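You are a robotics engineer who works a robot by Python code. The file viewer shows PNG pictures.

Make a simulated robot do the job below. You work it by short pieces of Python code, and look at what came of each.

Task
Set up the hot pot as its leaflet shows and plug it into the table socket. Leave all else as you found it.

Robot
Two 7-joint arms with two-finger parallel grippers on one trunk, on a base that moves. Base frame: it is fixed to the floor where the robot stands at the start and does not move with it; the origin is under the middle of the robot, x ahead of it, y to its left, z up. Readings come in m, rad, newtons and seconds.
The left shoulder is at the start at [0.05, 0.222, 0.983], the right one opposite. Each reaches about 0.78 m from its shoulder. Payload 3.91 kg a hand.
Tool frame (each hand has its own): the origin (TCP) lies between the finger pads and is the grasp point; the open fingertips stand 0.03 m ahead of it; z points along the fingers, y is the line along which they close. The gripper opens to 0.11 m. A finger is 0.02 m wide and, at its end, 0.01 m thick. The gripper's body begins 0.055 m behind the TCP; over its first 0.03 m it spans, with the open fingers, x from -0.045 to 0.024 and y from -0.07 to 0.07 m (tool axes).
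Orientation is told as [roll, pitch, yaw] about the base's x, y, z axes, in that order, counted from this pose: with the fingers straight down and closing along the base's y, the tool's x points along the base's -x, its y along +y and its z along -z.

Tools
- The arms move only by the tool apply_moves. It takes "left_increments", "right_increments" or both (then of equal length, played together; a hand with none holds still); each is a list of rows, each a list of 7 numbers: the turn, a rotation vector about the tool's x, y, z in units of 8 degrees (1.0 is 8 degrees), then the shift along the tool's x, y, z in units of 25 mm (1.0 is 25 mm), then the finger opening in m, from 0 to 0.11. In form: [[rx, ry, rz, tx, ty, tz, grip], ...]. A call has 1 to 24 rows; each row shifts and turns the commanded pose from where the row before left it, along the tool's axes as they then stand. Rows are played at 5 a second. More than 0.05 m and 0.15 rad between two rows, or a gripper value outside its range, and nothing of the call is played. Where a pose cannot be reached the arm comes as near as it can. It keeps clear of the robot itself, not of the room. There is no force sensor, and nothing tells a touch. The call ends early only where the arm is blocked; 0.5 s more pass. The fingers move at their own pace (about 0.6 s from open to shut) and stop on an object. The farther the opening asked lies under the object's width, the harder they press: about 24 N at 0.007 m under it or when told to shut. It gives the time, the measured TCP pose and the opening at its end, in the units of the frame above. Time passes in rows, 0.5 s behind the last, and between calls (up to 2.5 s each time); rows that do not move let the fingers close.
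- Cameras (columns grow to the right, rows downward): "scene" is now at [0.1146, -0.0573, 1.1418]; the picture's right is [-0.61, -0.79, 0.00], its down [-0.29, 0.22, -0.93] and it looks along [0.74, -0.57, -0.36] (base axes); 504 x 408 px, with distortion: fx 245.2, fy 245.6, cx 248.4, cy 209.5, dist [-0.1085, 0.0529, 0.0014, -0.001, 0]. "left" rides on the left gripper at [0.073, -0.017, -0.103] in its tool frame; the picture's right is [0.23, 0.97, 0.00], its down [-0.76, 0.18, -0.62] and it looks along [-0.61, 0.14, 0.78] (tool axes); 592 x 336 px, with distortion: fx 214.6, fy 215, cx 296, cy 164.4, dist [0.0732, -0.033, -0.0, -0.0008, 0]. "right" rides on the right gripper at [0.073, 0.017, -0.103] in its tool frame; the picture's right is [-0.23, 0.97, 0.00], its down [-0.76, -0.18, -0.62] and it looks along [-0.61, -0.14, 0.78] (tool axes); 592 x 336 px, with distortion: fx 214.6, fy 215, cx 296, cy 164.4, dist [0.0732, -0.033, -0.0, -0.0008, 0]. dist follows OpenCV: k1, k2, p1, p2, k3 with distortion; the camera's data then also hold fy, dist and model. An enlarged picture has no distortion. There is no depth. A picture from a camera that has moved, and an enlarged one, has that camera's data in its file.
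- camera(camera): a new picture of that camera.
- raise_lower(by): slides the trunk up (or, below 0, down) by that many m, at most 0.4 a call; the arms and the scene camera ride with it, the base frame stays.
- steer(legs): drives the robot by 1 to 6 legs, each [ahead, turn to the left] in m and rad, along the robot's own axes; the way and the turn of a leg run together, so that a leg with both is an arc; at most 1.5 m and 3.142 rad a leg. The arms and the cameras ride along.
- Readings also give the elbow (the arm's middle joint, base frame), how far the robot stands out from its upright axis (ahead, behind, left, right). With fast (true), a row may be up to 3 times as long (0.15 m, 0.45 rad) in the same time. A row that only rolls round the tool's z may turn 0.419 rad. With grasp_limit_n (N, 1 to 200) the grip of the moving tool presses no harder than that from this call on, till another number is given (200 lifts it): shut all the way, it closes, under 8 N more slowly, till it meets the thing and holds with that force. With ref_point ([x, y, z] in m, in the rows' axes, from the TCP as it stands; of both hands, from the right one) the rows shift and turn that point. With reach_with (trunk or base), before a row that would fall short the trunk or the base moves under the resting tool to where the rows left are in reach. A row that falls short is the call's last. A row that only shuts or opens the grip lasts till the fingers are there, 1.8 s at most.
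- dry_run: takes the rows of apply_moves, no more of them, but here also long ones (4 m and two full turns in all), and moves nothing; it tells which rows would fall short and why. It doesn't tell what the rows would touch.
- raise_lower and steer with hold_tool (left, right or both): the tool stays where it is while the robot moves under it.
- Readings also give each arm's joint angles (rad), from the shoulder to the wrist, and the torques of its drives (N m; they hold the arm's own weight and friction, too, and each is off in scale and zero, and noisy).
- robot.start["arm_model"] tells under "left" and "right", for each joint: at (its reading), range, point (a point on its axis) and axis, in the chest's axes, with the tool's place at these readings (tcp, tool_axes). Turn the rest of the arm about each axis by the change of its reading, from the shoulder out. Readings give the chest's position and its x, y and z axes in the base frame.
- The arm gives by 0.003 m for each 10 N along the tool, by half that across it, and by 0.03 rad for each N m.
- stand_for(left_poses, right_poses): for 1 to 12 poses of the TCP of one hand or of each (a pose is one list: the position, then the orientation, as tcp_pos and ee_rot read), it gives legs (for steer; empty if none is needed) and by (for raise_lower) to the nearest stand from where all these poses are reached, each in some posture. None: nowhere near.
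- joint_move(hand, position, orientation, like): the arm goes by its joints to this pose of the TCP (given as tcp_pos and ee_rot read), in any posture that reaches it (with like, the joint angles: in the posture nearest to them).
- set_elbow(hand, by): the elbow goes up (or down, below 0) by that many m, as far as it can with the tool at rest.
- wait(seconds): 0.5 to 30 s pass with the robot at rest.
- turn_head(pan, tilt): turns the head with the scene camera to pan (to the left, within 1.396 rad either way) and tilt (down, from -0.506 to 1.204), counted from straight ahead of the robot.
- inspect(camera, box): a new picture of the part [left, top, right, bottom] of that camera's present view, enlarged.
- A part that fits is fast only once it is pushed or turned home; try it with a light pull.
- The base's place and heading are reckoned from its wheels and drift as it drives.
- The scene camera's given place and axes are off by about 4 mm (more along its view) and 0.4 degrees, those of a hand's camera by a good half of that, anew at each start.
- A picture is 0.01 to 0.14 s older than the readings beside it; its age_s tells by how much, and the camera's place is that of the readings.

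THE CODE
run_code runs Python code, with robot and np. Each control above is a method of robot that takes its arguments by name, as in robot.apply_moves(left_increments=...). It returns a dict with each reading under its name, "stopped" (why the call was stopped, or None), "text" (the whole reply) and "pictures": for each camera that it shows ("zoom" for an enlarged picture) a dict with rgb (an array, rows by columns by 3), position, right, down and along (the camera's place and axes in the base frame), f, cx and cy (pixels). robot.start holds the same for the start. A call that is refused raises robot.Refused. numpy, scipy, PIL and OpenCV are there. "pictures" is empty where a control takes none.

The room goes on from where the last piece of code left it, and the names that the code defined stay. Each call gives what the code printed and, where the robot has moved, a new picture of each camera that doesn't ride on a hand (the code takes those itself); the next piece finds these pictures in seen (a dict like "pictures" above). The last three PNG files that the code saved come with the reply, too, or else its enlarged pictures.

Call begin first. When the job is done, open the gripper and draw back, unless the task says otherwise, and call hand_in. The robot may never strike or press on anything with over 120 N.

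Request:
begin()

```text
The code runs in /workdir/runs/start0.
t: 0.0
left_tcp_pos: [0.3968, -0.0695, 1.0491]
left_ee_rot: [0.0, -0.001, 0.0]
left_gripper_width: 0.1103
left_joint angles: [2.004, -0.093, -1.236, 1.091, 1.85, -2.011, 1.319]
left_joint torques: [11.54, 2.87, 3.79, -1.0, -0.01, 0.06, 0.05]
left_elbow: [0.3156, 0.1745, 1.1124]
right_tcp_pos: [0.3474, -0.4375, 0.9957]
right_ee_rot: [0.0, 0.0, 0.0]
right_gripper_width: 0.11
right_joint angles: [-0.014, 2.019, 0.307, 1.686, 2.061, -1.78, 0.241]
right_joint torques: [5.98, 9.74, 5.32, -2.13, -0.05, -0.02, 0.03]
right_elbow: [0.0695, -0.4861, 1.1157]
trunk travel left (down, up): [-0.225, 0.257]
robot x, y, heading: [-0.0014, -0.001, -0.001]
stands out: [0.443, 0.293, 0.293, 0.554]
chest position: [-0.0009, 0.0003, 0.9828]
chest axes: [[1.0, 0.0, 0.0], [0.0, 1.0, 0.0], [0.0, 0.0, 1.0]]
head pan, tilt: [-0.654, 0.37]
at 0 s; pictures: scene
```

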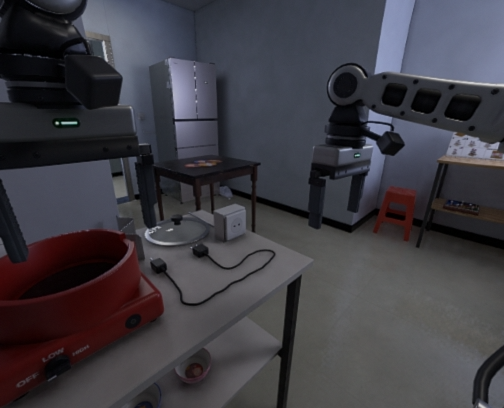

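```python
import json
from PIL import Image
print({k:v for k,v in robot.start.items() if k not in('pictures','text')})
def save(p,name,s=1):
    im=Image.fromarray(p['rgb'])
    if s!=1: im=im.resize((int(im.width*s),int(im.height*s)),Image.LANCZOS)
    im.save(name)
for c in ['left','right']:
    r=robot.camera(camera=c)
    print(r['text'])
    p=r['pictures'][c]; print({k:v for k,v in p.items() if k!='rgb'})
    save(p,c+'.png',2)
```

```text
{'stopped': None, 't': 0.0, 'left_tcp_pos': [0.3968, -0.0695, 1.0491], 'left_ee_rot': [0.0, -0.001, 0.0], 'left_gripper_width': 0.1103, 'left_joint angles': [2.004, -0.093, -1.236, 1.091, 1.85, -2.011, 1.319], 'left_joint torques': [11.54, 2.87, 3.79, -1.0, -0.01, 0.06, 0.05], 'left_elbow': [0.3156, 0.1745, 1.1124], 'right_tcp_pos': [0.3474, -0.4375, 0.9957], 'right_ee_rot': [0.0, 0.0, 0.0], 'right_gripper_width': 0.11, 'right_joint angles': [-0.014, 2.019, 0.307, 1.686, 2.061, -1.78, 0.241], 'right_joint torques': [5.98, 9.74, 5.32, -2.13, -0.05, -0.02, 0.03], 'right_elbow': [0.0695, -0.4861, 1.1157], 'trunk travel left (down, up)': [-0.225, 0.257], 'robot x, y, heading': [-0.0014, -0.001, -0.001], 'stands out': [0.443, 0.293, 0.293, 0.554], 'chest position': [-0.0009, 0.0003, 0.9828], 'chest axes': [[1.0, 0.0, 0.0], [0.0, 1.0, 0.0], [0.0, 0.0, 1.0]], 'head pan, tilt': [-0.654, 0.37], 'arm_model': {'left': {'at': [2.00364, -0.09268, -1.23569, 1.09031, 1.85005, -2.0101, 1.31982], 'range': [[-1.15192, 2.96706], [-0.40143, 2.56563], [-2.56563, 2.56563], [0.03491, 2.51327], [-2.86234, 2.86234], [-2.00713, 2.00713], [-3.00197, 3.00197]], 'point': [[0.05, 0.1578, 0.0], [0.05, 0.2222, 0.0], [0.1307, 0.214, 0.0373], [0.3147, 0.1759, 0.1295], [0.3534, 0.1021, 0.1737], [0.3975, -0.0695, 0.257], [0.3975, -0.0695, 0.202]], 'axis': [[0.0, -1.0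, 0.0], [-0.4194, 0.0, 0.9078], [-0.9039, 0.0926, -0.4176], [0.3685, -0.3274, -0.8701], [-0.2252, 0.8766, -0.4252], [-0.9686, -0.2487, 0.0001], [0.0001, 0.0, 1.0]], 'slides': [False, False, False, False, False, False, False], 'tcp': [0.3975, -0.0695, 0.067], 'tool_axes': [[-1.0, -0.0004, 0.0001], [-0.0004, 1.0, 0.0], [-0.0001, 0.0, -1.0]]}, 'right': {'at': [-0.01309, 2.01935, 0.30753, 1.68599, 2.06123, -1.78058, 0.24103], 'range': [[-1.15192, 2.96706], [-0.40143, 2.56563], [-2.56563, 2.56563], [0.03491, 2.51327], [-2.86234, 2.86234], [-2.00713, 2.00713], [-3.00197, 3.00197]], 'point': [[0.05, -0.1578, 0.0], [0.05, -0.2222, 0.0], [0.0505, -0.3027, 0.0387], [0.0708, -0.4878, 0.1343], [0.1607, -0.4838, 0.1627], [0.3466, -0.438, 0.2035], [0.3466, -0.438, 0.1485]], 'axis': [[0.0, -1.0, 0.0], [-0.9999, 0.0, 0.0131], [0.0057, -0.9011, 0.4336], [-0.2913, 0.4133, 0.8627], [0.9496, 0.234, 0.2085], [0.2393, -0.971, 0.0], [0.0003, 0.0001, -1.0]], 'slides': [False, False, False, False, False, False, False], 'tcp': [0.3467, -0.438, 0.0135], 'tool_axes': [[-1.0, -0.0006, -0.0003], [-0.0006, 1.0, 0.0001], [0.0003, 0.0001, -1.0]]}}}
taken
{'position': array([ 0.3262, -0.0861,  1.1523]), 'right': array([-2.267e-01,  9.740e-01, -8.000e-04]), 'down': array([0.7614, 0.1777, 0.6235]), 'along': array([ 0.6074,  0.1407, -0.7818]), 'f': 214.6, 'cx': 296.0, 'cy': 164.4, 'fy': 215.0, 'dist': array([ 0.0732, -0.033 , -0.    , -0.0008,  0.    ]), 'model': 'radial', 'age_s': 0.044}
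taken
{'position': array([ 0.2739, -0.4209,  1.0985]), 'right': array([2.265e-01, 9.741e-01, 2.000e-04]), 'down': array([ 0.7617, -0.1772,  0.6231]), 'along': array([ 0.607 , -0.141 , -0.7821]), 'f': 214.6, 'cx': 296.0, 'cy': 164.4, 'fy': 215.0, 'dist': array([ 0.0732, -0.033 , -0.    , -0.0008,  0.    ]), 'model': 'radial', 'age_s': 0.033}
at 0 s; pictures: left.png, right.png
```

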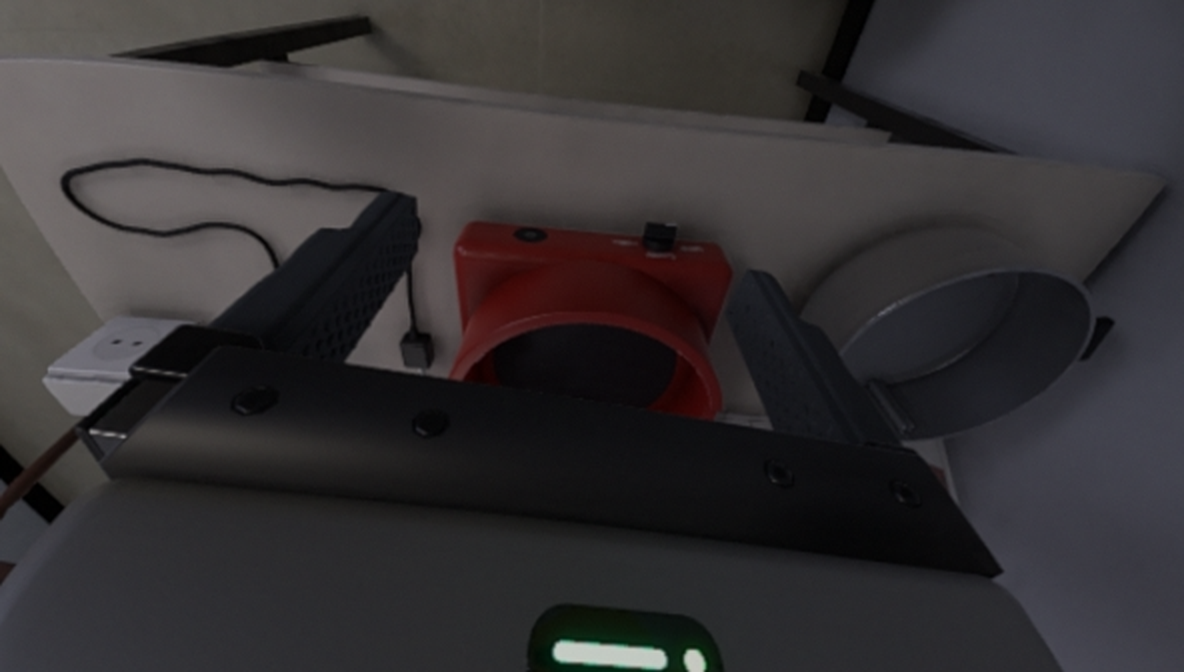

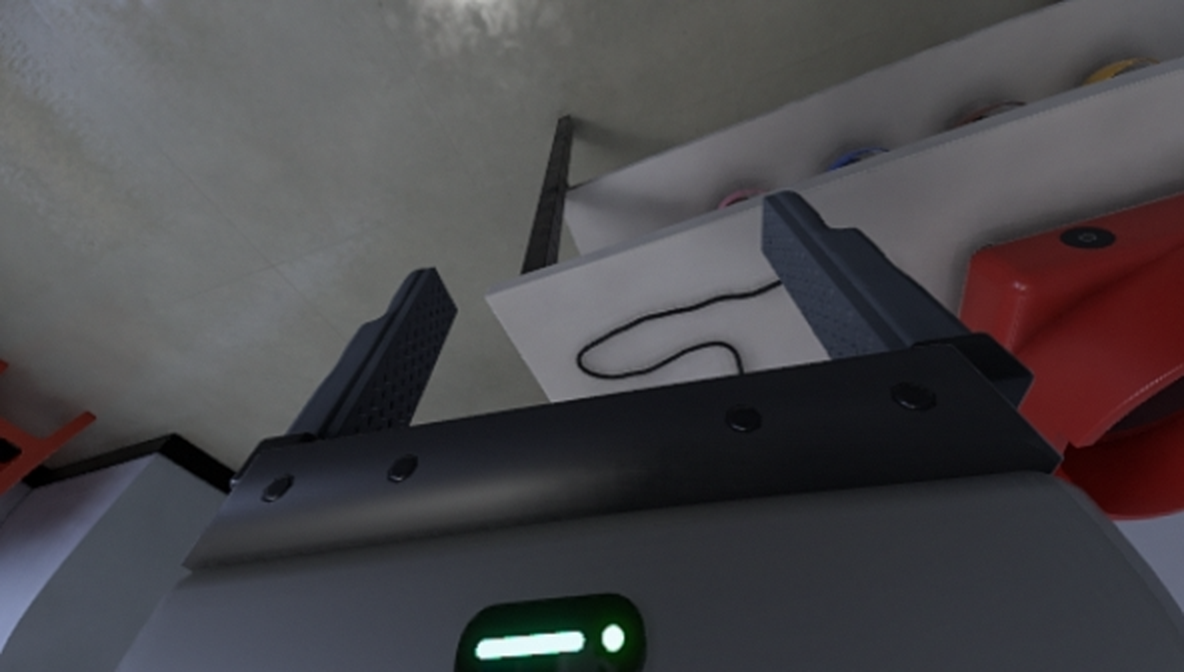

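```python
r=robot.turn_head(pan=0.0,tilt=0.55)
print(r['text']); print(r['pictures'].keys())
r=robot.camera(camera='scene'); p=r['pictures']['scene']; save(p,'s1.png',2); S1=p
print({k:v for k,v in p.items() if k!='rgb'})
r=robot.turn_head(pan=0.5,tilt=0.5)
r=robot.camera(camera='scene'); p=r['pictures']['scene']; save(p,'s2.png',2); S2=p
print({k:v for k,v in p.items() if k!='rgb'})
```

```text
t: 1.4
left_tcp_pos: [0.3968, -0.0695, 1.0491]
left_ee_rot: [0.0, -0.001, 0.0]
left_gripper_width: 0.1103
left_joint angles: [2.004, -0.093, -1.236, 1.091, 1.85, -2.011, 1.319]
left_joint torques: [11.59, 2.61, 3.7, -0.84, -0.03, 0.09, 0.04]
left_elbow: [0.3156, 0.1745, 1.1124]
right_tcp_pos: [0.3474, -0.4375, 0.9957]
right_ee_rot: [0.0, 0.0, 0.0]
right_gripper_width: 0.11
right_joint angles: [-0.014, 2.019, 0.307, 1.686, 2.061, -1.78, 0.241]
right_joint torques: [5.75, 9.61, 5.29, -2.09, 0.05, -0.01, -0.02]
right_elbow: [0.0695, -0.4861, 1.1157]
trunk travel left (down, up): [-0.225, 0.257]
robot x, y, heading: [-0.0014, -0.001, -0.001]
stands out: [0.443, 0.293, 0.293, 0.554]
chest position: [-0.0009, 0.0003, 0.9828]
chest axes: [[1.0, 0.0, 0.0], [0.0, 1.0, 0.0], [0.0, 0.0, 1.0]]
head pan, tilt: [-0.002, 0.548]
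dict_keys([])
{'position': array([ 1.3090e-01, -1.0000e-04,  1.1253e+00]), 'right': array([-0.0018, -1.    ,  0.    ]), 'down': array([-0.5217,  0.0009, -0.8531]), 'along': array([ 0.8531, -0.0015, -0.5217]), 'f': 245.2, 'cx': 248.4, 'cy': 209.5, 'fy': 245.6, 'dist': array([-0.1085,  0.0529,  0.0014, -0.001 ,  0.    ]), 'model': 'radial', 'age_s': 0.027}
{'position': array([0.1209, 0.044 , 1.1298]), 'right': array([ 0.4777, -0.8785,  0.    ]), 'down': array([-0.4204, -0.2286, -0.878 ]), 'along': array([ 0.7714,  0.4194, -0.4786]), 'f': 245.2, 'cx': 248.4, 'cy': 209.5, 'fy': 245.6, 'dist': array([-0.1085,  0.0529,  0.0014, -0.001 ,  0.    ]), 'model': 'radial', 'age_s': 0.02}
at 3 s; pictures: scene, s1.png, s2.png
```

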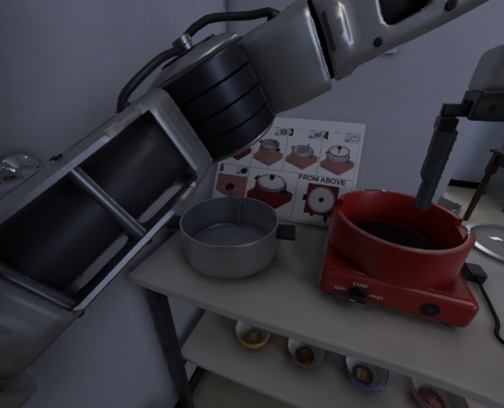

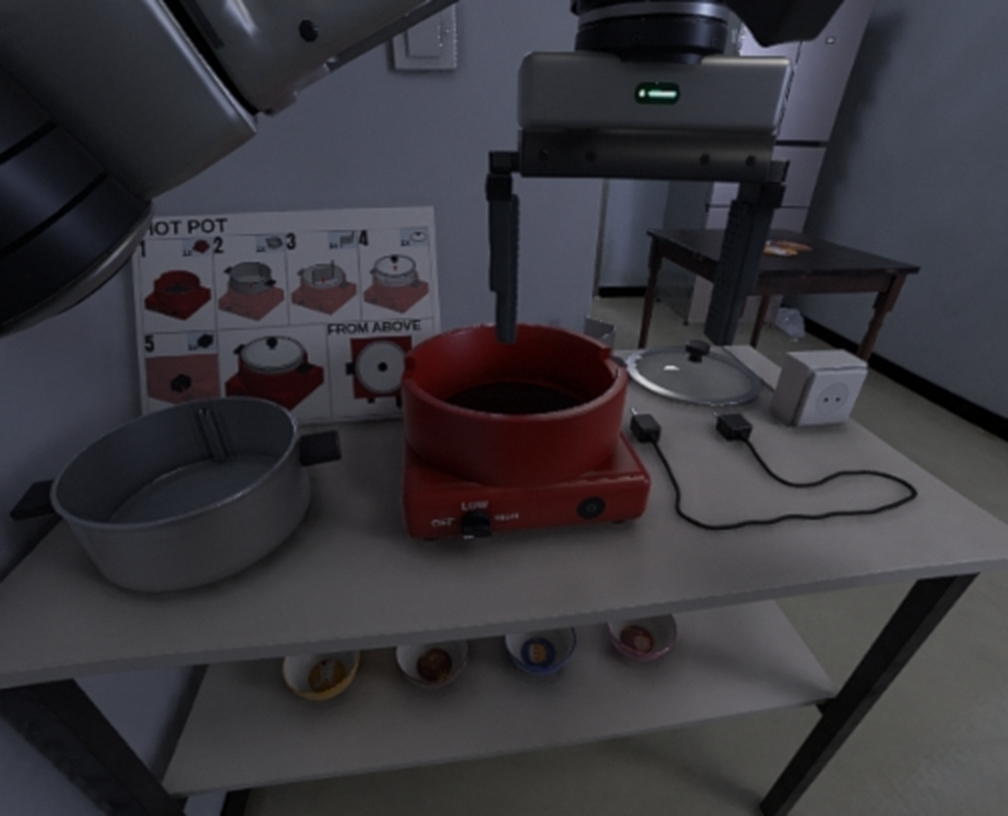

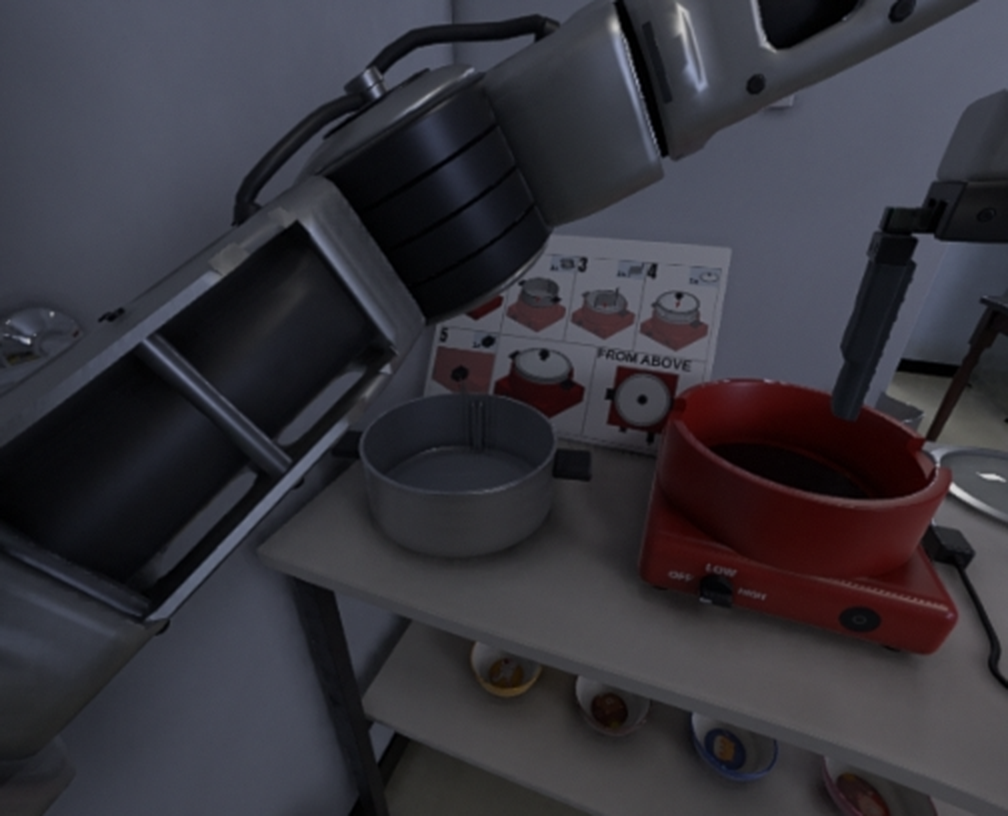

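```python
r=robot.turn_head(pan=0.22,tilt=0.35)
r=robot.camera(camera='scene'); p=r['pictures']['scene']; save(p,'s1.png',2)
r=robot.inspect(camera='scene',box=[130,140,310,280]); print(r['text']); z=r['pictures']['zoom']; print(z['rgb'].shape); save(z,'z1.png')
```

```text
2.73 times; it has an f, cx and cy of its own
(408, 504, 3)
at 4 s; pictures: scene, s1.png, z1.png
```

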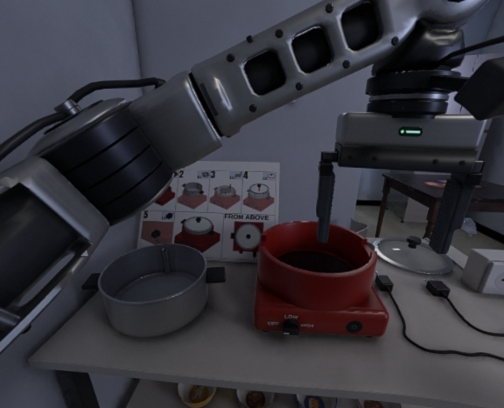

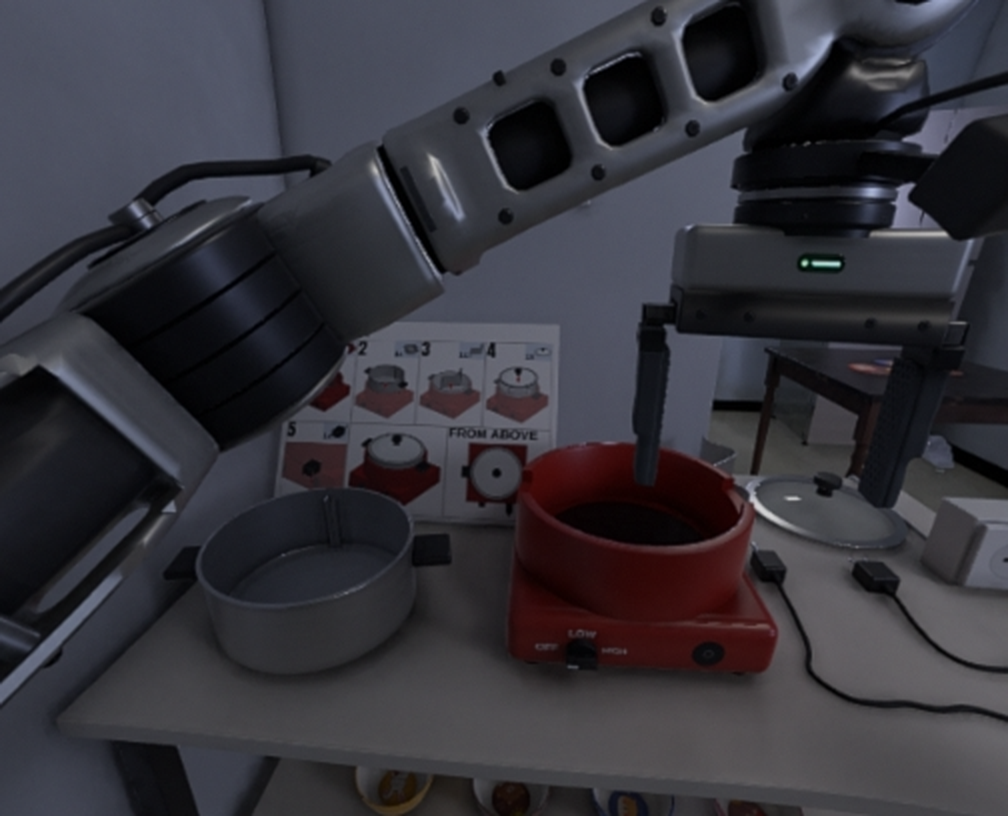

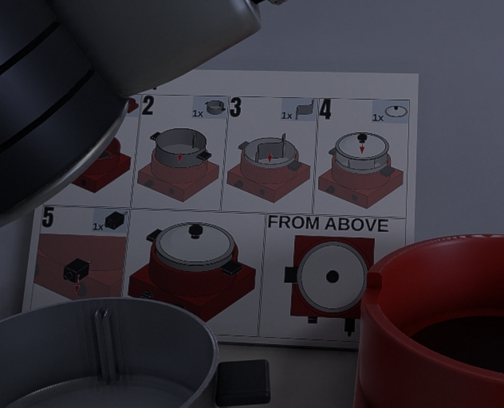

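```python
def bright(rgb,g=0.65):
    a=rgb.astype(float)/255; a=a/np.percentile(a,99.5); return (np.clip(a,0,1)**g*255).astype(np.uint8)
def zoom(cam,box,name,s=2,g=0.8):
    r=robot.inspect(camera=cam,box=[int(b) for b in box]); z=r['pictures']['zoom']
    im=Image.fromarray(bright(z['rgb'],g)); im=im.resize((int(im.width*s),int(im.height*s)),Image.LANCZOS); im.save(name); return z
zoom('scene',[172,165,232,215],'z1.png')
zoom('scene',[215,165,282,215],'z2.png')
zoom('scene',[135,205,210,265],'z3.png')
```

```text
at 4 s; pictures: z1.png, z2.png, z3.png
```

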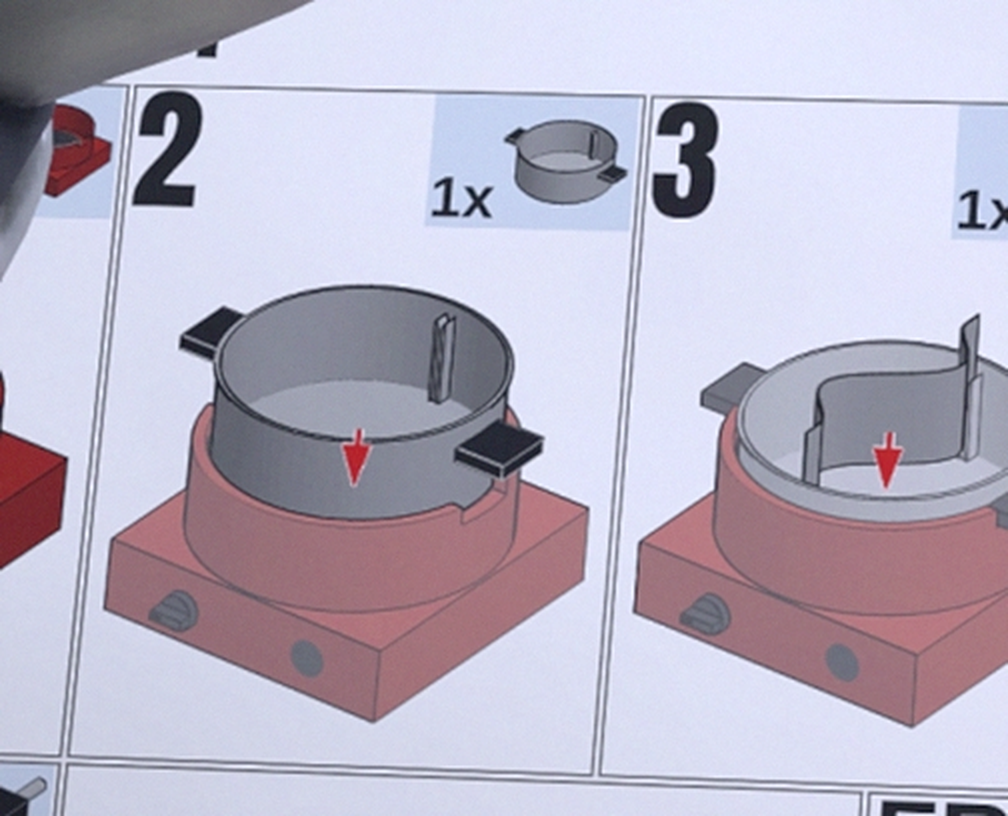

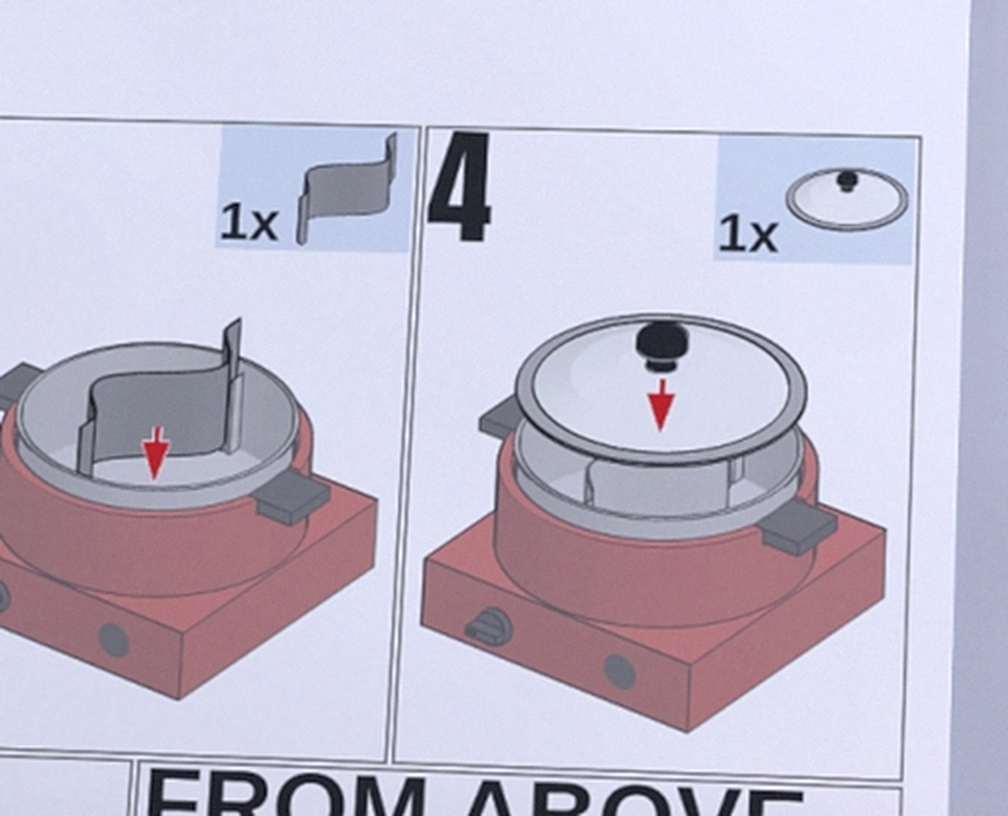

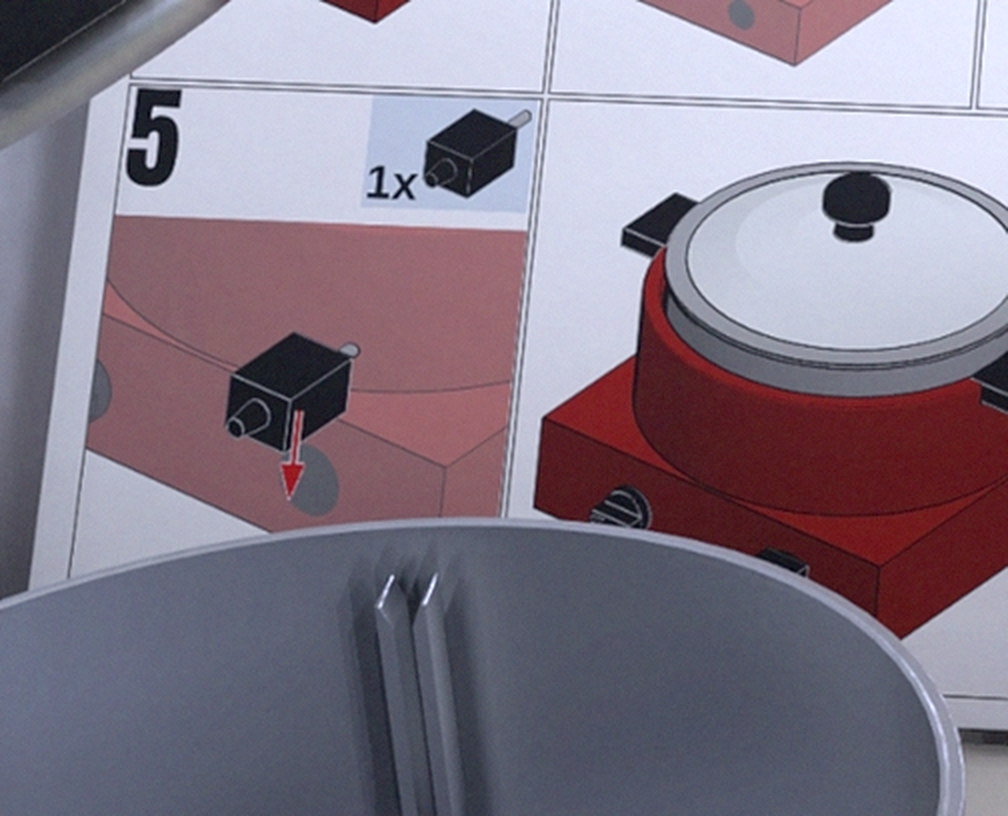

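```python
zoom('scene',[205,205,280,265],'z1.png')
zoom('scene',[250,295,392,345],'z2.png')
zoom('scene',[340,210,480,310],'z3.png')
```

```text
at 4 s; pictures: z1.png, z2.png, z3.png
```

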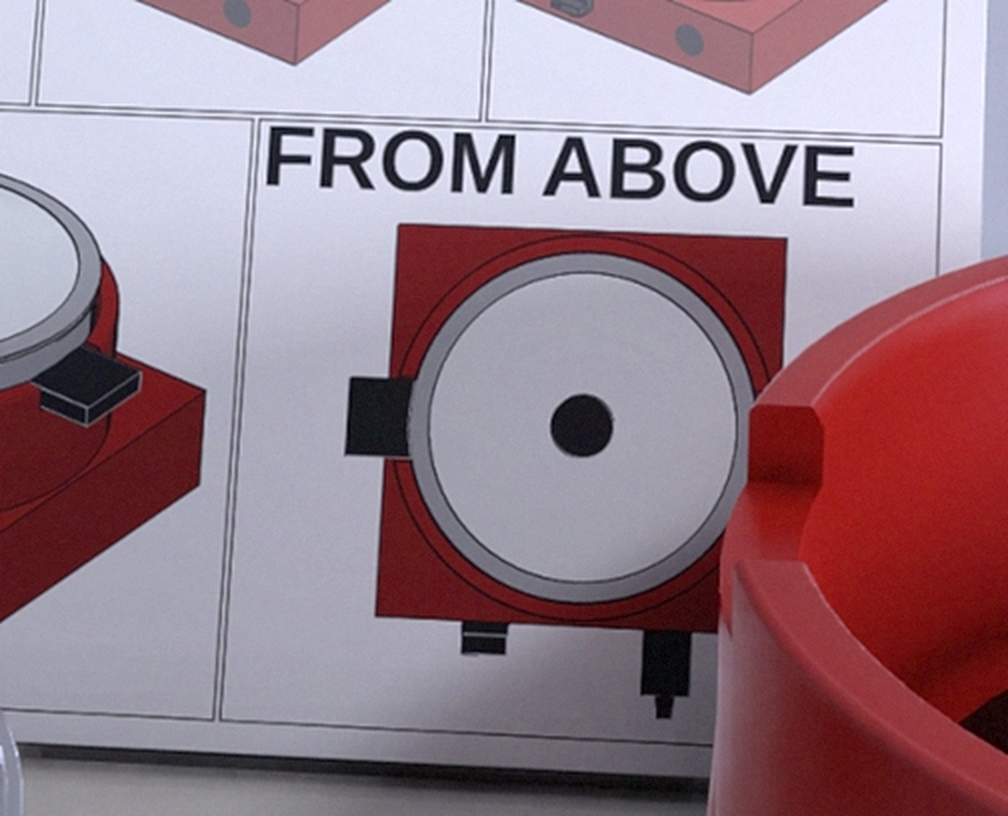

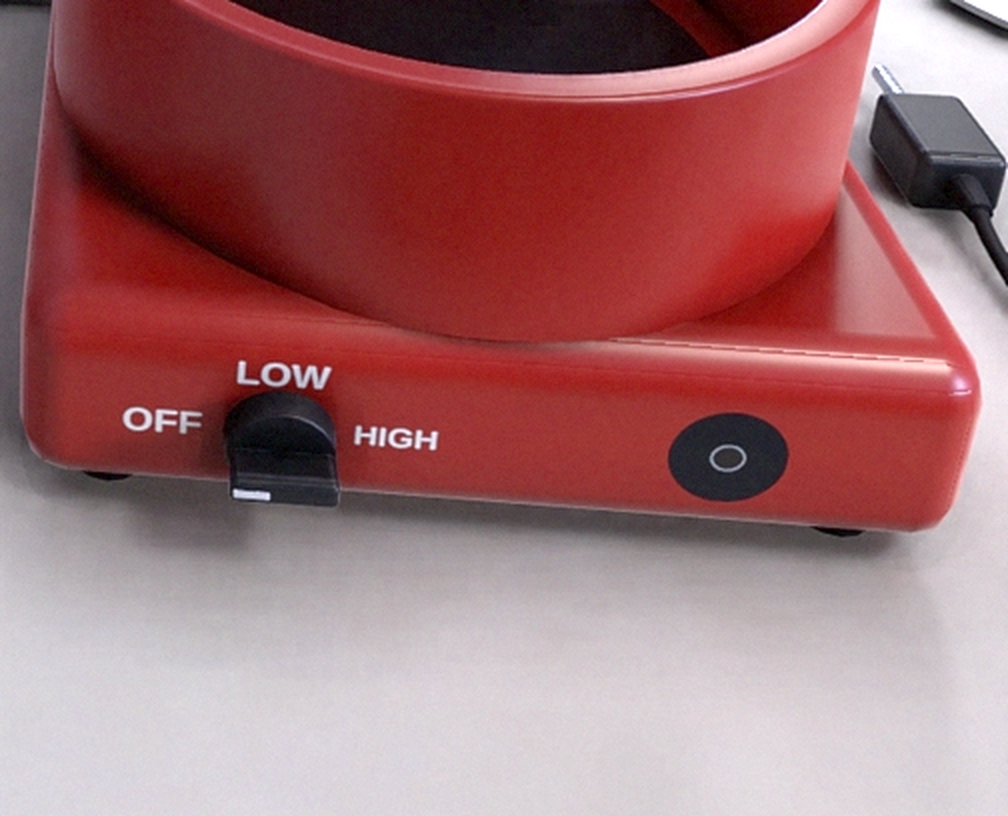

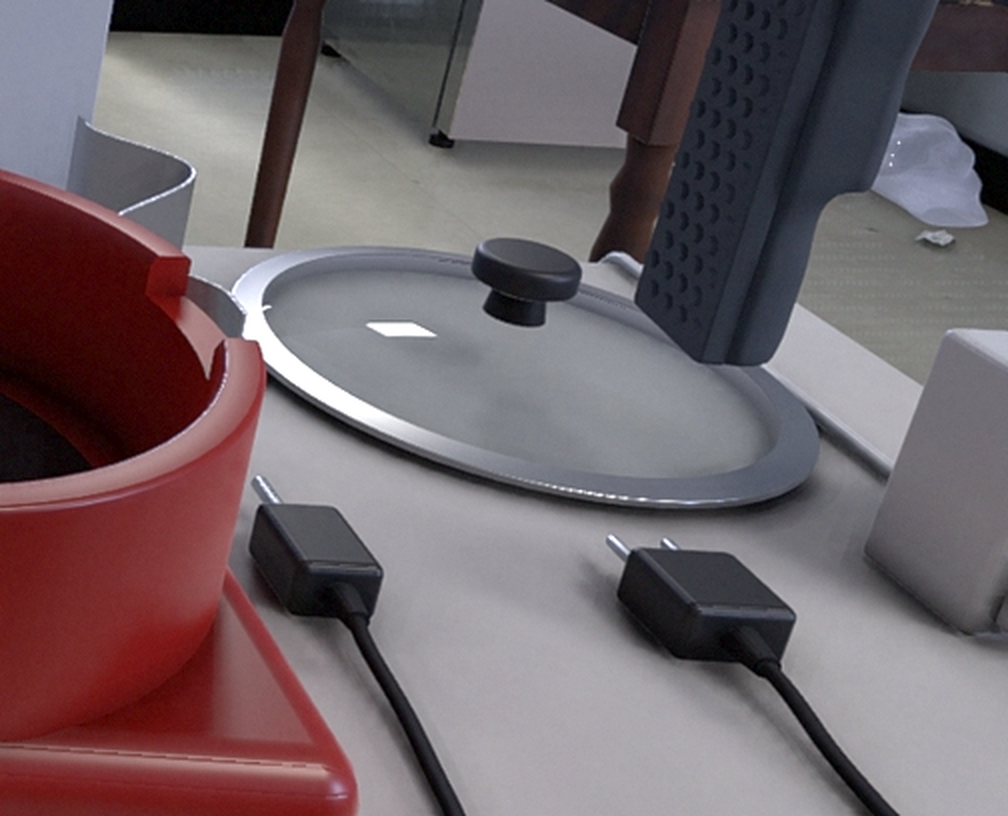

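```python
import cv2
from scipy.spatial.transform import Rotation as Rot
from scipy.optimize import least_squares
R0=np.diag([-1.,1,-1])
def rpy2R(e): return Rot.from_euler('xyz',e).as_matrix()@R0
def R2rpy(R): return Rot.from_matrix(R@R0.T).as_euler('xyz')
def ray(p,u,v):
    if p.get('dist') is not None and np.any(p['dist']):
        K=np.array([[p['f'],0,p['cx']],[0,p.get('fy',p['f']),p['cy']],[0,0,1.]])
        x,y=cv2.undistortPointsIter(np.array([[[u,v]]],float),K,np.array(p['dist'],float),None,None,(3,100,1e-9))[0,0]
    else:
        x=(u-p['cx'])/p['f']; y=(v-p['cy'])/p.get('fy',p['f'])
    d=x*p['right']+y*p['down']+p['along']; return np.array(p['position']),d/np.linalg.norm(d)
def proj(p,P):
    P=np.atleast_2d(P)-p['position']; C=np.stack([P@p['right'],P@p['down'],P@p['along']],1)
    K=np.array([[p['f'],0,p['cx']],[0,p.get('fy',p['f']),p['cy']],[0,0,1.]])
    d=np.array(p['dist'],float) if p.get('dist') is not None else np.zeros(5)
    return cv2.projectPoints(C,np.zeros(3),np.zeros(3),K,d)[0][:,0]
def onz(p,u,v,z):
    o,d=ray(p,u,v); return o+d*(z-o[2])/d[2]
def tri(obs):
    A=np.zeros((3,3));b=np.zeros(3);rs=[ray(*o) for o in obs]
    for o,d in rs:
        M=np.eye(3)-np.outer(d,d);A+=M;b+=M@o
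    X=np.linalg.solve(A,b)
    return X,[round(float(np.linalg.norm(np.cross(X-o,d))),4) for o,d in rs]
np.set_printoptions(precision=4,suppress=True)
def cam(c,name=None,s=2,g=0.8):
    p=robot.camera(camera=c)['pictures'][c]
    if name:
        im=Image.fromarray(bright(p['rgb'],g)); im.resize((int(im.width*s),int(im.height*s)),Image.LANCZOS).save(name)
    return p
# low views for triangulation
robot.turn_head(pan=0.0,tilt=0.55)
A0=cam('scene')
A1=zoom('scene',[190,150,340,280],'a1.png')
A2=zoom('scene',[290,150,470,290],'a2.png')
A3=zoom('scene',[0,170,190,320],'a3.png')
print({k:v for k,v in A1.items() if k!='rgb'})
r=robot.raise_lower(by=0.24); print(r['text'])
robot.turn_head(pan=0.0,tilt=0.85)
```

```text
{'position': array([0.1308, 0.0001, 1.1252]), 'right': array([ 0.0012, -1.    ,  0.    ]), 'down': array([-0.5228, -0.0006, -0.8525]), 'along': array([ 0.8525,  0.001 , -0.5228]), 'f': 754.5, 'cx': 198.7, 'cy': 187.0, 'age_s': 0.019}
t: 8.7
left_tcp_pos: [0.3966, -0.0692, 1.2892]
left_ee_rot: [0.0, -0.001, 0.0]
left_gripper_width: 0.1103
left_joint angles: [2.007, -0.094, -1.234, 1.084, 1.85, -2.014, 1.318]
left_joint torques: [11.94, 2.55, 3.66, -1.28, -0.07, -0.03, -0.01]
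left_elbow: [0.3172, 0.1758, 1.3516]
right_tcp_pos: [0.3451, -0.4381, 1.2347]
right_ee_rot: [0.0, 0.0, 0.0]
right_gripper_width: 0.11
right_joint angles: [-0.012, 2.023, 0.309, 1.682, 2.065, -1.782, 0.239]
right_joint torques: [5.93, 10.22, 5.54, -2.73, 0.06, -0.07, -0.02]
right_elbow: [0.0705, -0.4861, 1.3575]
trunk travel left (down, up): [-0.465, 0.017]
robot x, y, heading: [-0.0014, -0.001, -0.001]
stands out: [0.442, 0.293, 0.293, 0.554]
chest position: [-0.0007, -0.0006, 1.2195]
chest axes: [[1.0, 0.0, 0.0001], [0.0, 1.0, 0.0], [-0.0001, 0.0, 1.0]]
head pan, tilt: [0.002, 0.55]
at 10 s; pictures: scene, a1.png, a2.png, a3.png
```

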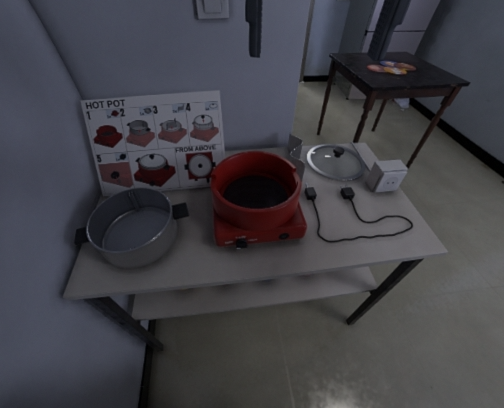

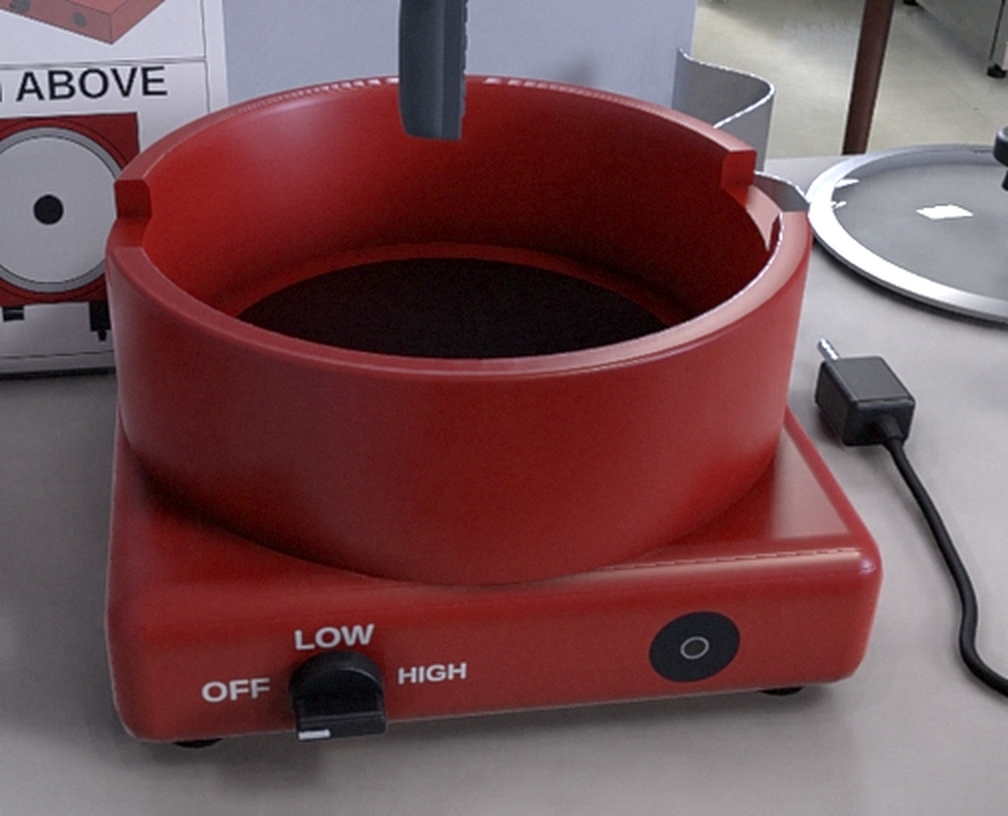

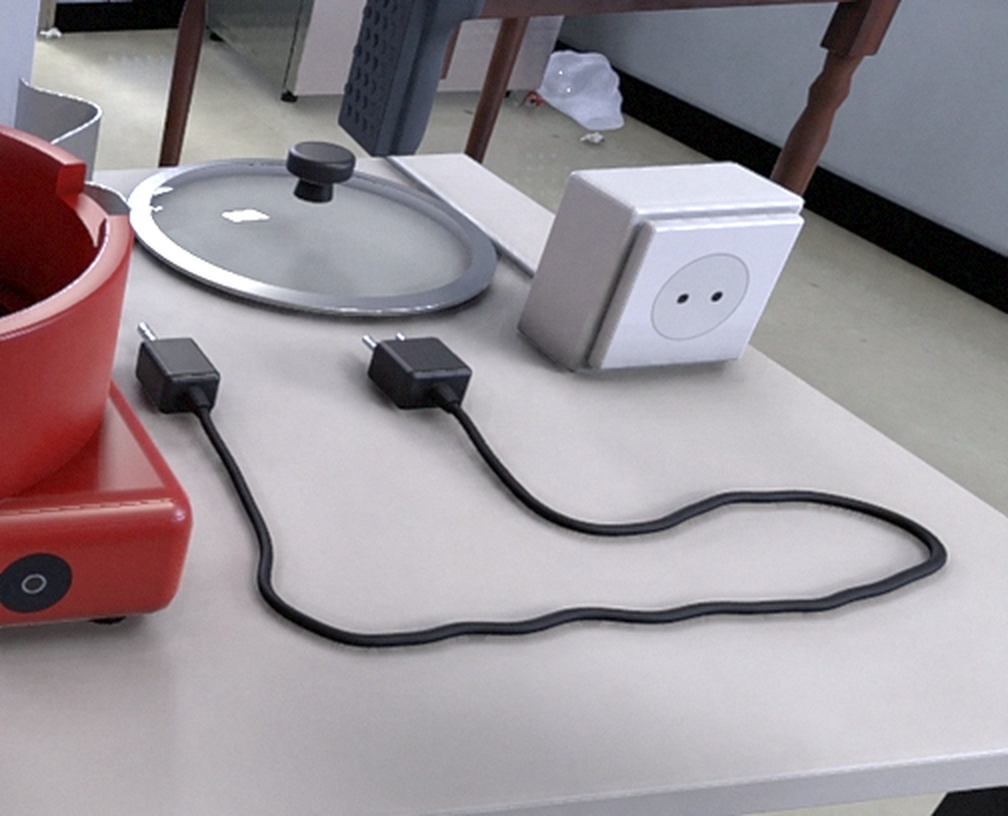

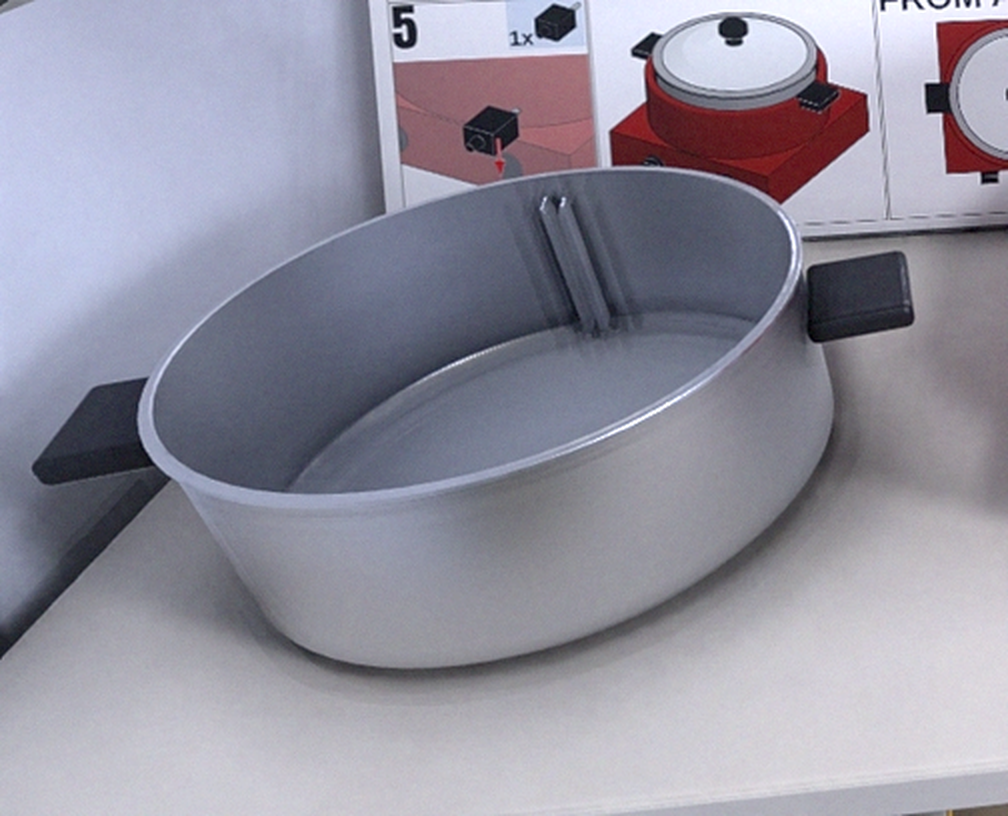

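```python
B0=cam('scene')
B1=zoom('scene',[195,140,325,255],'b1.png')
B2=zoom('scene',[280,125,425,250],'b2.png')
B3=zoom('scene',[65,170,200,280],'b3.png')
print({k:v for k,v in B1.items() if k!='rgb'})
```

```text
{'position': array([0.119 , 0.0001, 1.3372]), 'right': array([ 0.0011, -1.    ,  0.    ]), 'down': array([-0.7505, -0.0009, -0.6608]), 'along': array([ 0.6608,  0.0008, -0.7505]), 'f': 856.6, 'cx': 209.8, 'cy': 247.4, 'age_s': 0.046}
at 10 s; pictures: b1.png, b2.png, b3.png
```

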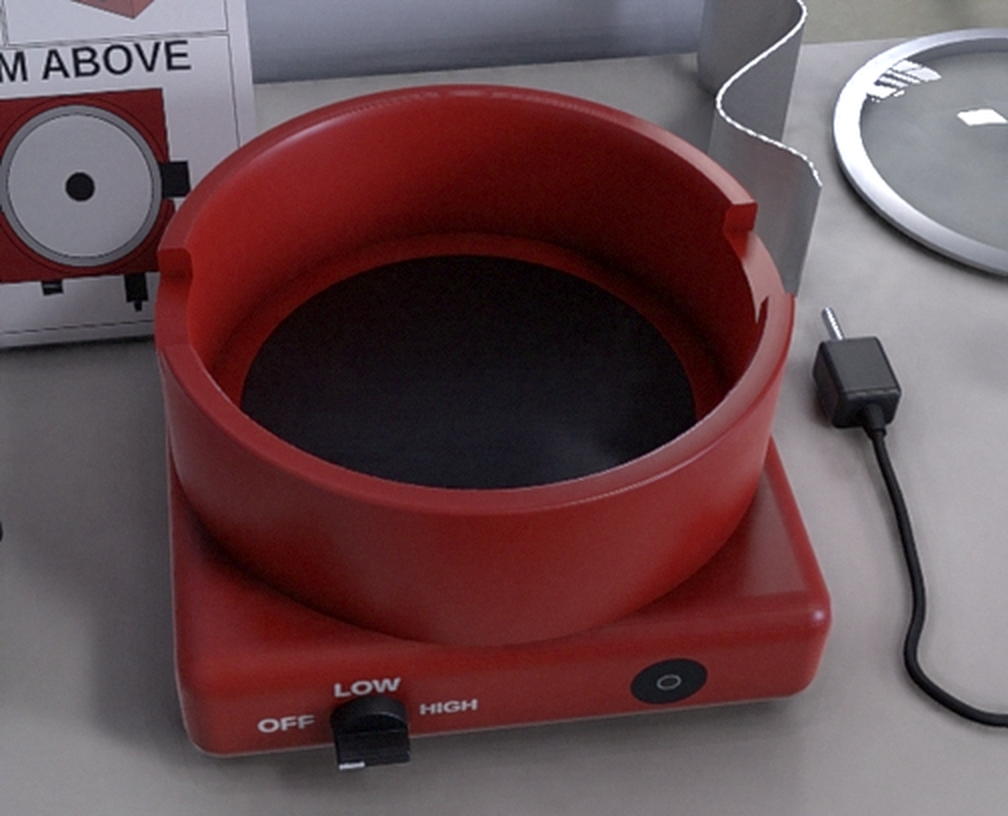

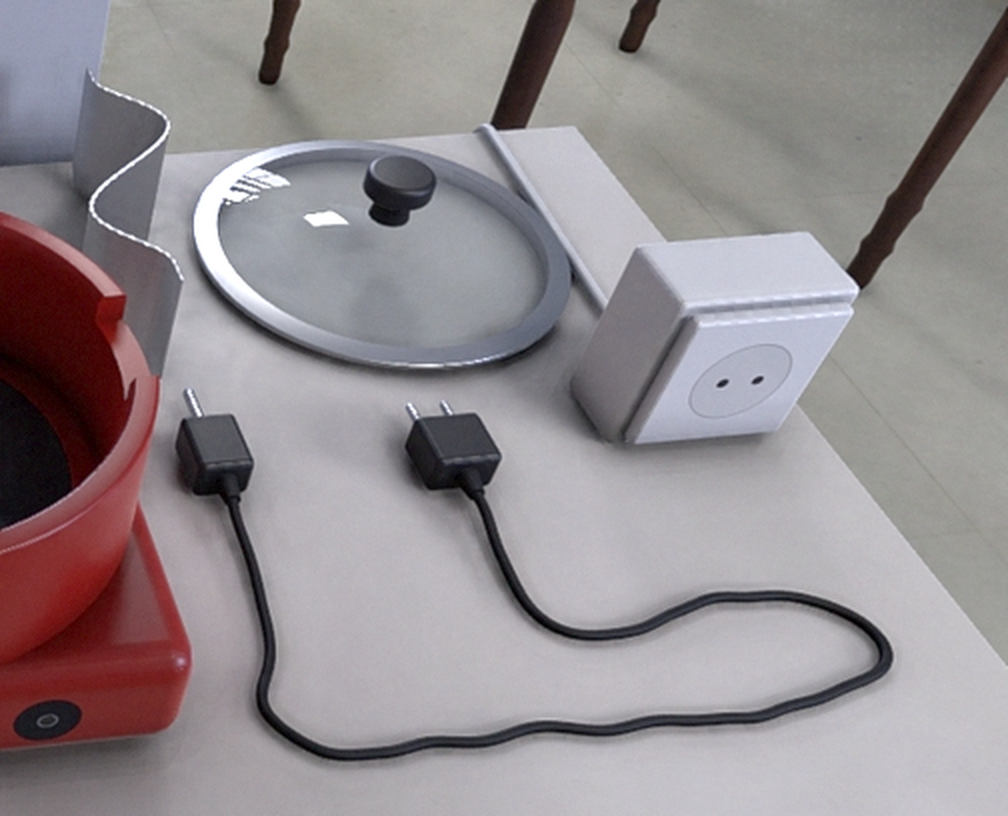

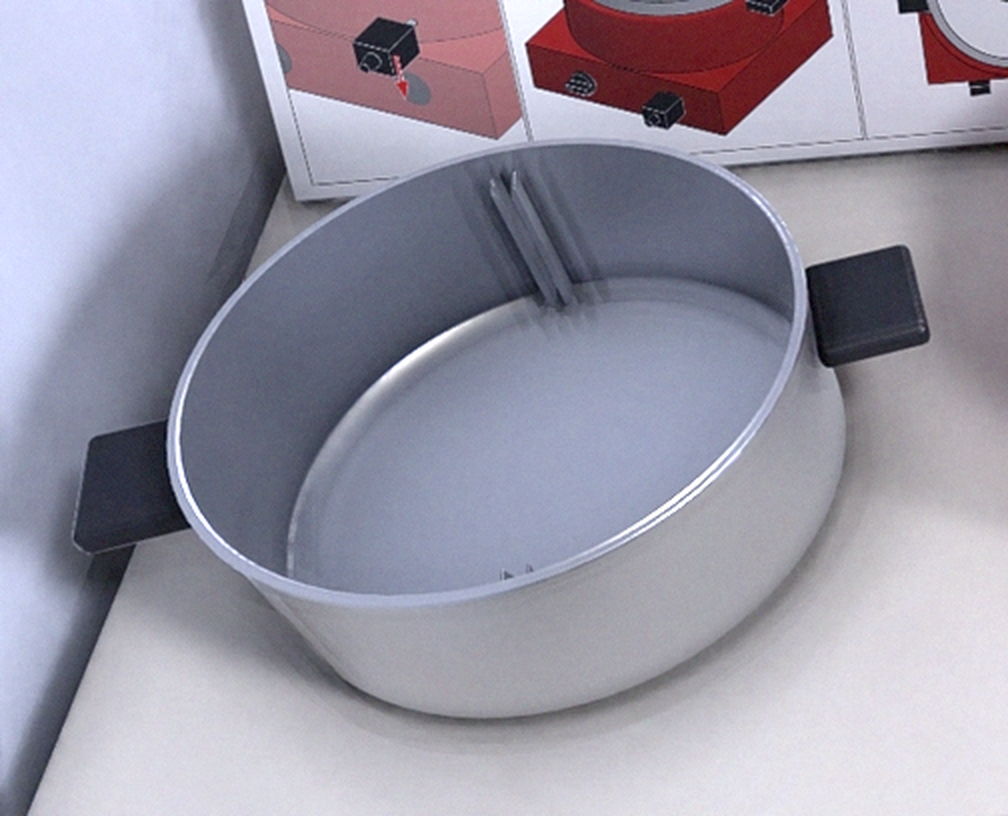

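```python
def T(p,U,V,s=2): return (p,(U+.5)/s-.5,(V+.5)/s-.5)
pts={
'inlet':[T(A1,694,647),T(B1,668,681),T(A2,33,583),T(B2,47,720)],
'notchL far outer top':[T(A1,115,181),T(B1,159,250)],
'notchL far inner top':[T(A1,147,181),T(B1,187,250)],
'notchL near inner top':[T(A1,141,248),T(B1,190,345)],
'notchR far outer top':[T(A1,756,151),T(B1,757,204)],
'notchR far inner top':[T(A1,725,153),T(B1,728,206)],
'knobmark':[T(A1,314,734),T(B1,351,766)],
'sockL':[T(A2,682,298),T(B2,722,383)],
'sockR':[T(A2,716,296),T(B2,757,380)],
'sock bottom left':[T(A2,603,369),T(B2,636,442)],
'sock bottom right':[T(A2,738,359),T(B2,777,431)],
'lidknob top':[T(A2,321,153),T(B2,400,174)],
'conn tip':[T(A2,142,326),T(B2,189,392)],
'plug tipL':[T(A2,366,338),T(B2,409,405)],
'plug tipR':[T(A2,400,335),T(B2,444,403)],
'table far right':[T(A2,465,154),T(B2,576,127)],
'div far top':[T(A2,20,79),T(B2,89,69)],
'div near top':[T(A2,129,212),T(B2,183,279)],
'rib L':[T(A3,545,198),T(B3,492,180)],
'rib R':[T(A3,564,198),T(B3,514,172)],
'hR far outer':[T(A3,903,252),T(B3,905,246)],
'hR near outer':[T(A3,912,306),T(B3,928,332)],
'hL near outer':[T(A3,34,466),T(B3,73,535)],
'hL far outer':[T(A3,94,388),T(B3,91,438)],
'cord bend':[T(A2,938,555),T(B2,884,660)],
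}
for k,o in pts.items(): print(k,*tri(o))
```

```text
inlet [ 0.5018 -0.0952  0.7942] [0.0002, 0.0002, 0.0001, 0.0001]
notchL far outer top [0.6303 0.1024 0.9006] [0.0002, 0.0002]
notchL far inner top [0.6305 0.0912 0.9004] [0.0001, 0.0001]
notchL near inner top [0.5773 0.0854 0.9003] [0.0, 0.0]
notchR far outer top [ 0.6595 -0.1341  0.8998] [0.0001, 0.0001]
notchR far inner top [ 0.659  -0.1225  0.8992] [0.0, 0.0]
knobmark [0.4645 0.0261 0.7924] [0.0001, 0.0001]
sockL [ 0.7051 -0.4614  0.8065] [0.0, 0.0]
sockR [ 0.7077 -0.4806  0.8062] [0.0, 0.0]
sock bottom left [ 0.7054 -0.4348  0.7633] [0.0006, 0.0006]
sock bottom right [ 0.714  -0.5129  0.7639] [0.0004, 0.0004]
lidknob top [ 0.8781 -0.336   0.8142] [0.0001, 0.0001]
conn tip [ 0.7371 -0.1972  0.7708] [0.0005, 0.0005]
plug tipL [ 0.7297 -0.3175  0.7678] [0.0003, 0.0003]
plug tipR [ 0.7291 -0.3355  0.77  ] [0.0001, 0.0001]
table far right [ 1.0189 -0.5068  0.7548] [0.0, 0.0]
div far top [ 0.9613 -0.1594  0.8328] [0.0007, 0.0007]
div near top [ 0.764  -0.1882  0.8271] [0.0005, 0.0005]
rib L [0.6183 0.3509 0.8416] [0.0, 0.0]
rib R [0.6276 0.3476 0.8365] [0.0009, 0.0009]
hR far outer [0.5958 0.1811 0.8264] [0.0, 0.0]
hR near outer [0.5453 0.1624 0.8321] [0.0001, 0.0001]
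hL near outer [0.456  0.4519 0.8256] [0.0006, 0.0006]
hL far outer [0.4971 0.4642 0.8277] [0.0005, 0.0005]
cord bend [ 0.5635 -0.5068  0.7563] [0.0006, 0.0006]
at 10 s; pictures: none, as the robot has not moved
```

```python
ZT=0.755
for n,(u,v) in {'front left':(64,296),'front right':(447,252),'leaflet bl':(103,197)}.items(): print(n,onz(B0,u,v,ZT))
for n,(u,v) in {'legL foot':(161,349),'legR foot':(350,323),'wall floor':(149,404),'wall floor2':(155,325)}.items(): print(n,onz(B0,u,v,0))
print('shelf front right',tri([(A0,417,348),(B0,377,289)]))
print('shelf front left',tri([(A0,82,396),(B0,131,319)]))
print('leaflet top right',tri([(A0,217,103),(B0,219,91)]))
robot.turn_head(pan=0.0,tilt=1.2)
C0=cam('scene','c0.png')
robot.turn_head(pan=0.9,tilt=1.0)
C1=cam('scene','c1.png')
robot.turn_head(pan=-0.9,tilt=0.9)
C2=cam('scene','c2.png')
```

```text
front left [0.343 0.463 0.755]
front right [ 0.4704 -0.5722  0.755 ]
leaflet bl [0.6887 0.4992 0.755 ]
legL foot [0.3746 0.4343 0.    ]
legR foot [ 0.4978 -0.5385  0.    ]
wall floor [0.1548 0.4383 0.    ]
wall floor2 [0.4887 0.4913 0.    ]
shelf front right (array([ 0.5424, -0.5569,  0.3388]), [0.0029, 0.0029])
shelf front left (array([0.4223, 0.4803, 0.3165]), [0.0002, 0.0002])
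leaflet top right (array([0.8809, 0.0915, 1.0251]), [0.0001, 0.0001])
at 15 s; pictures: scene, c0.png, c1.png, c2.png
```

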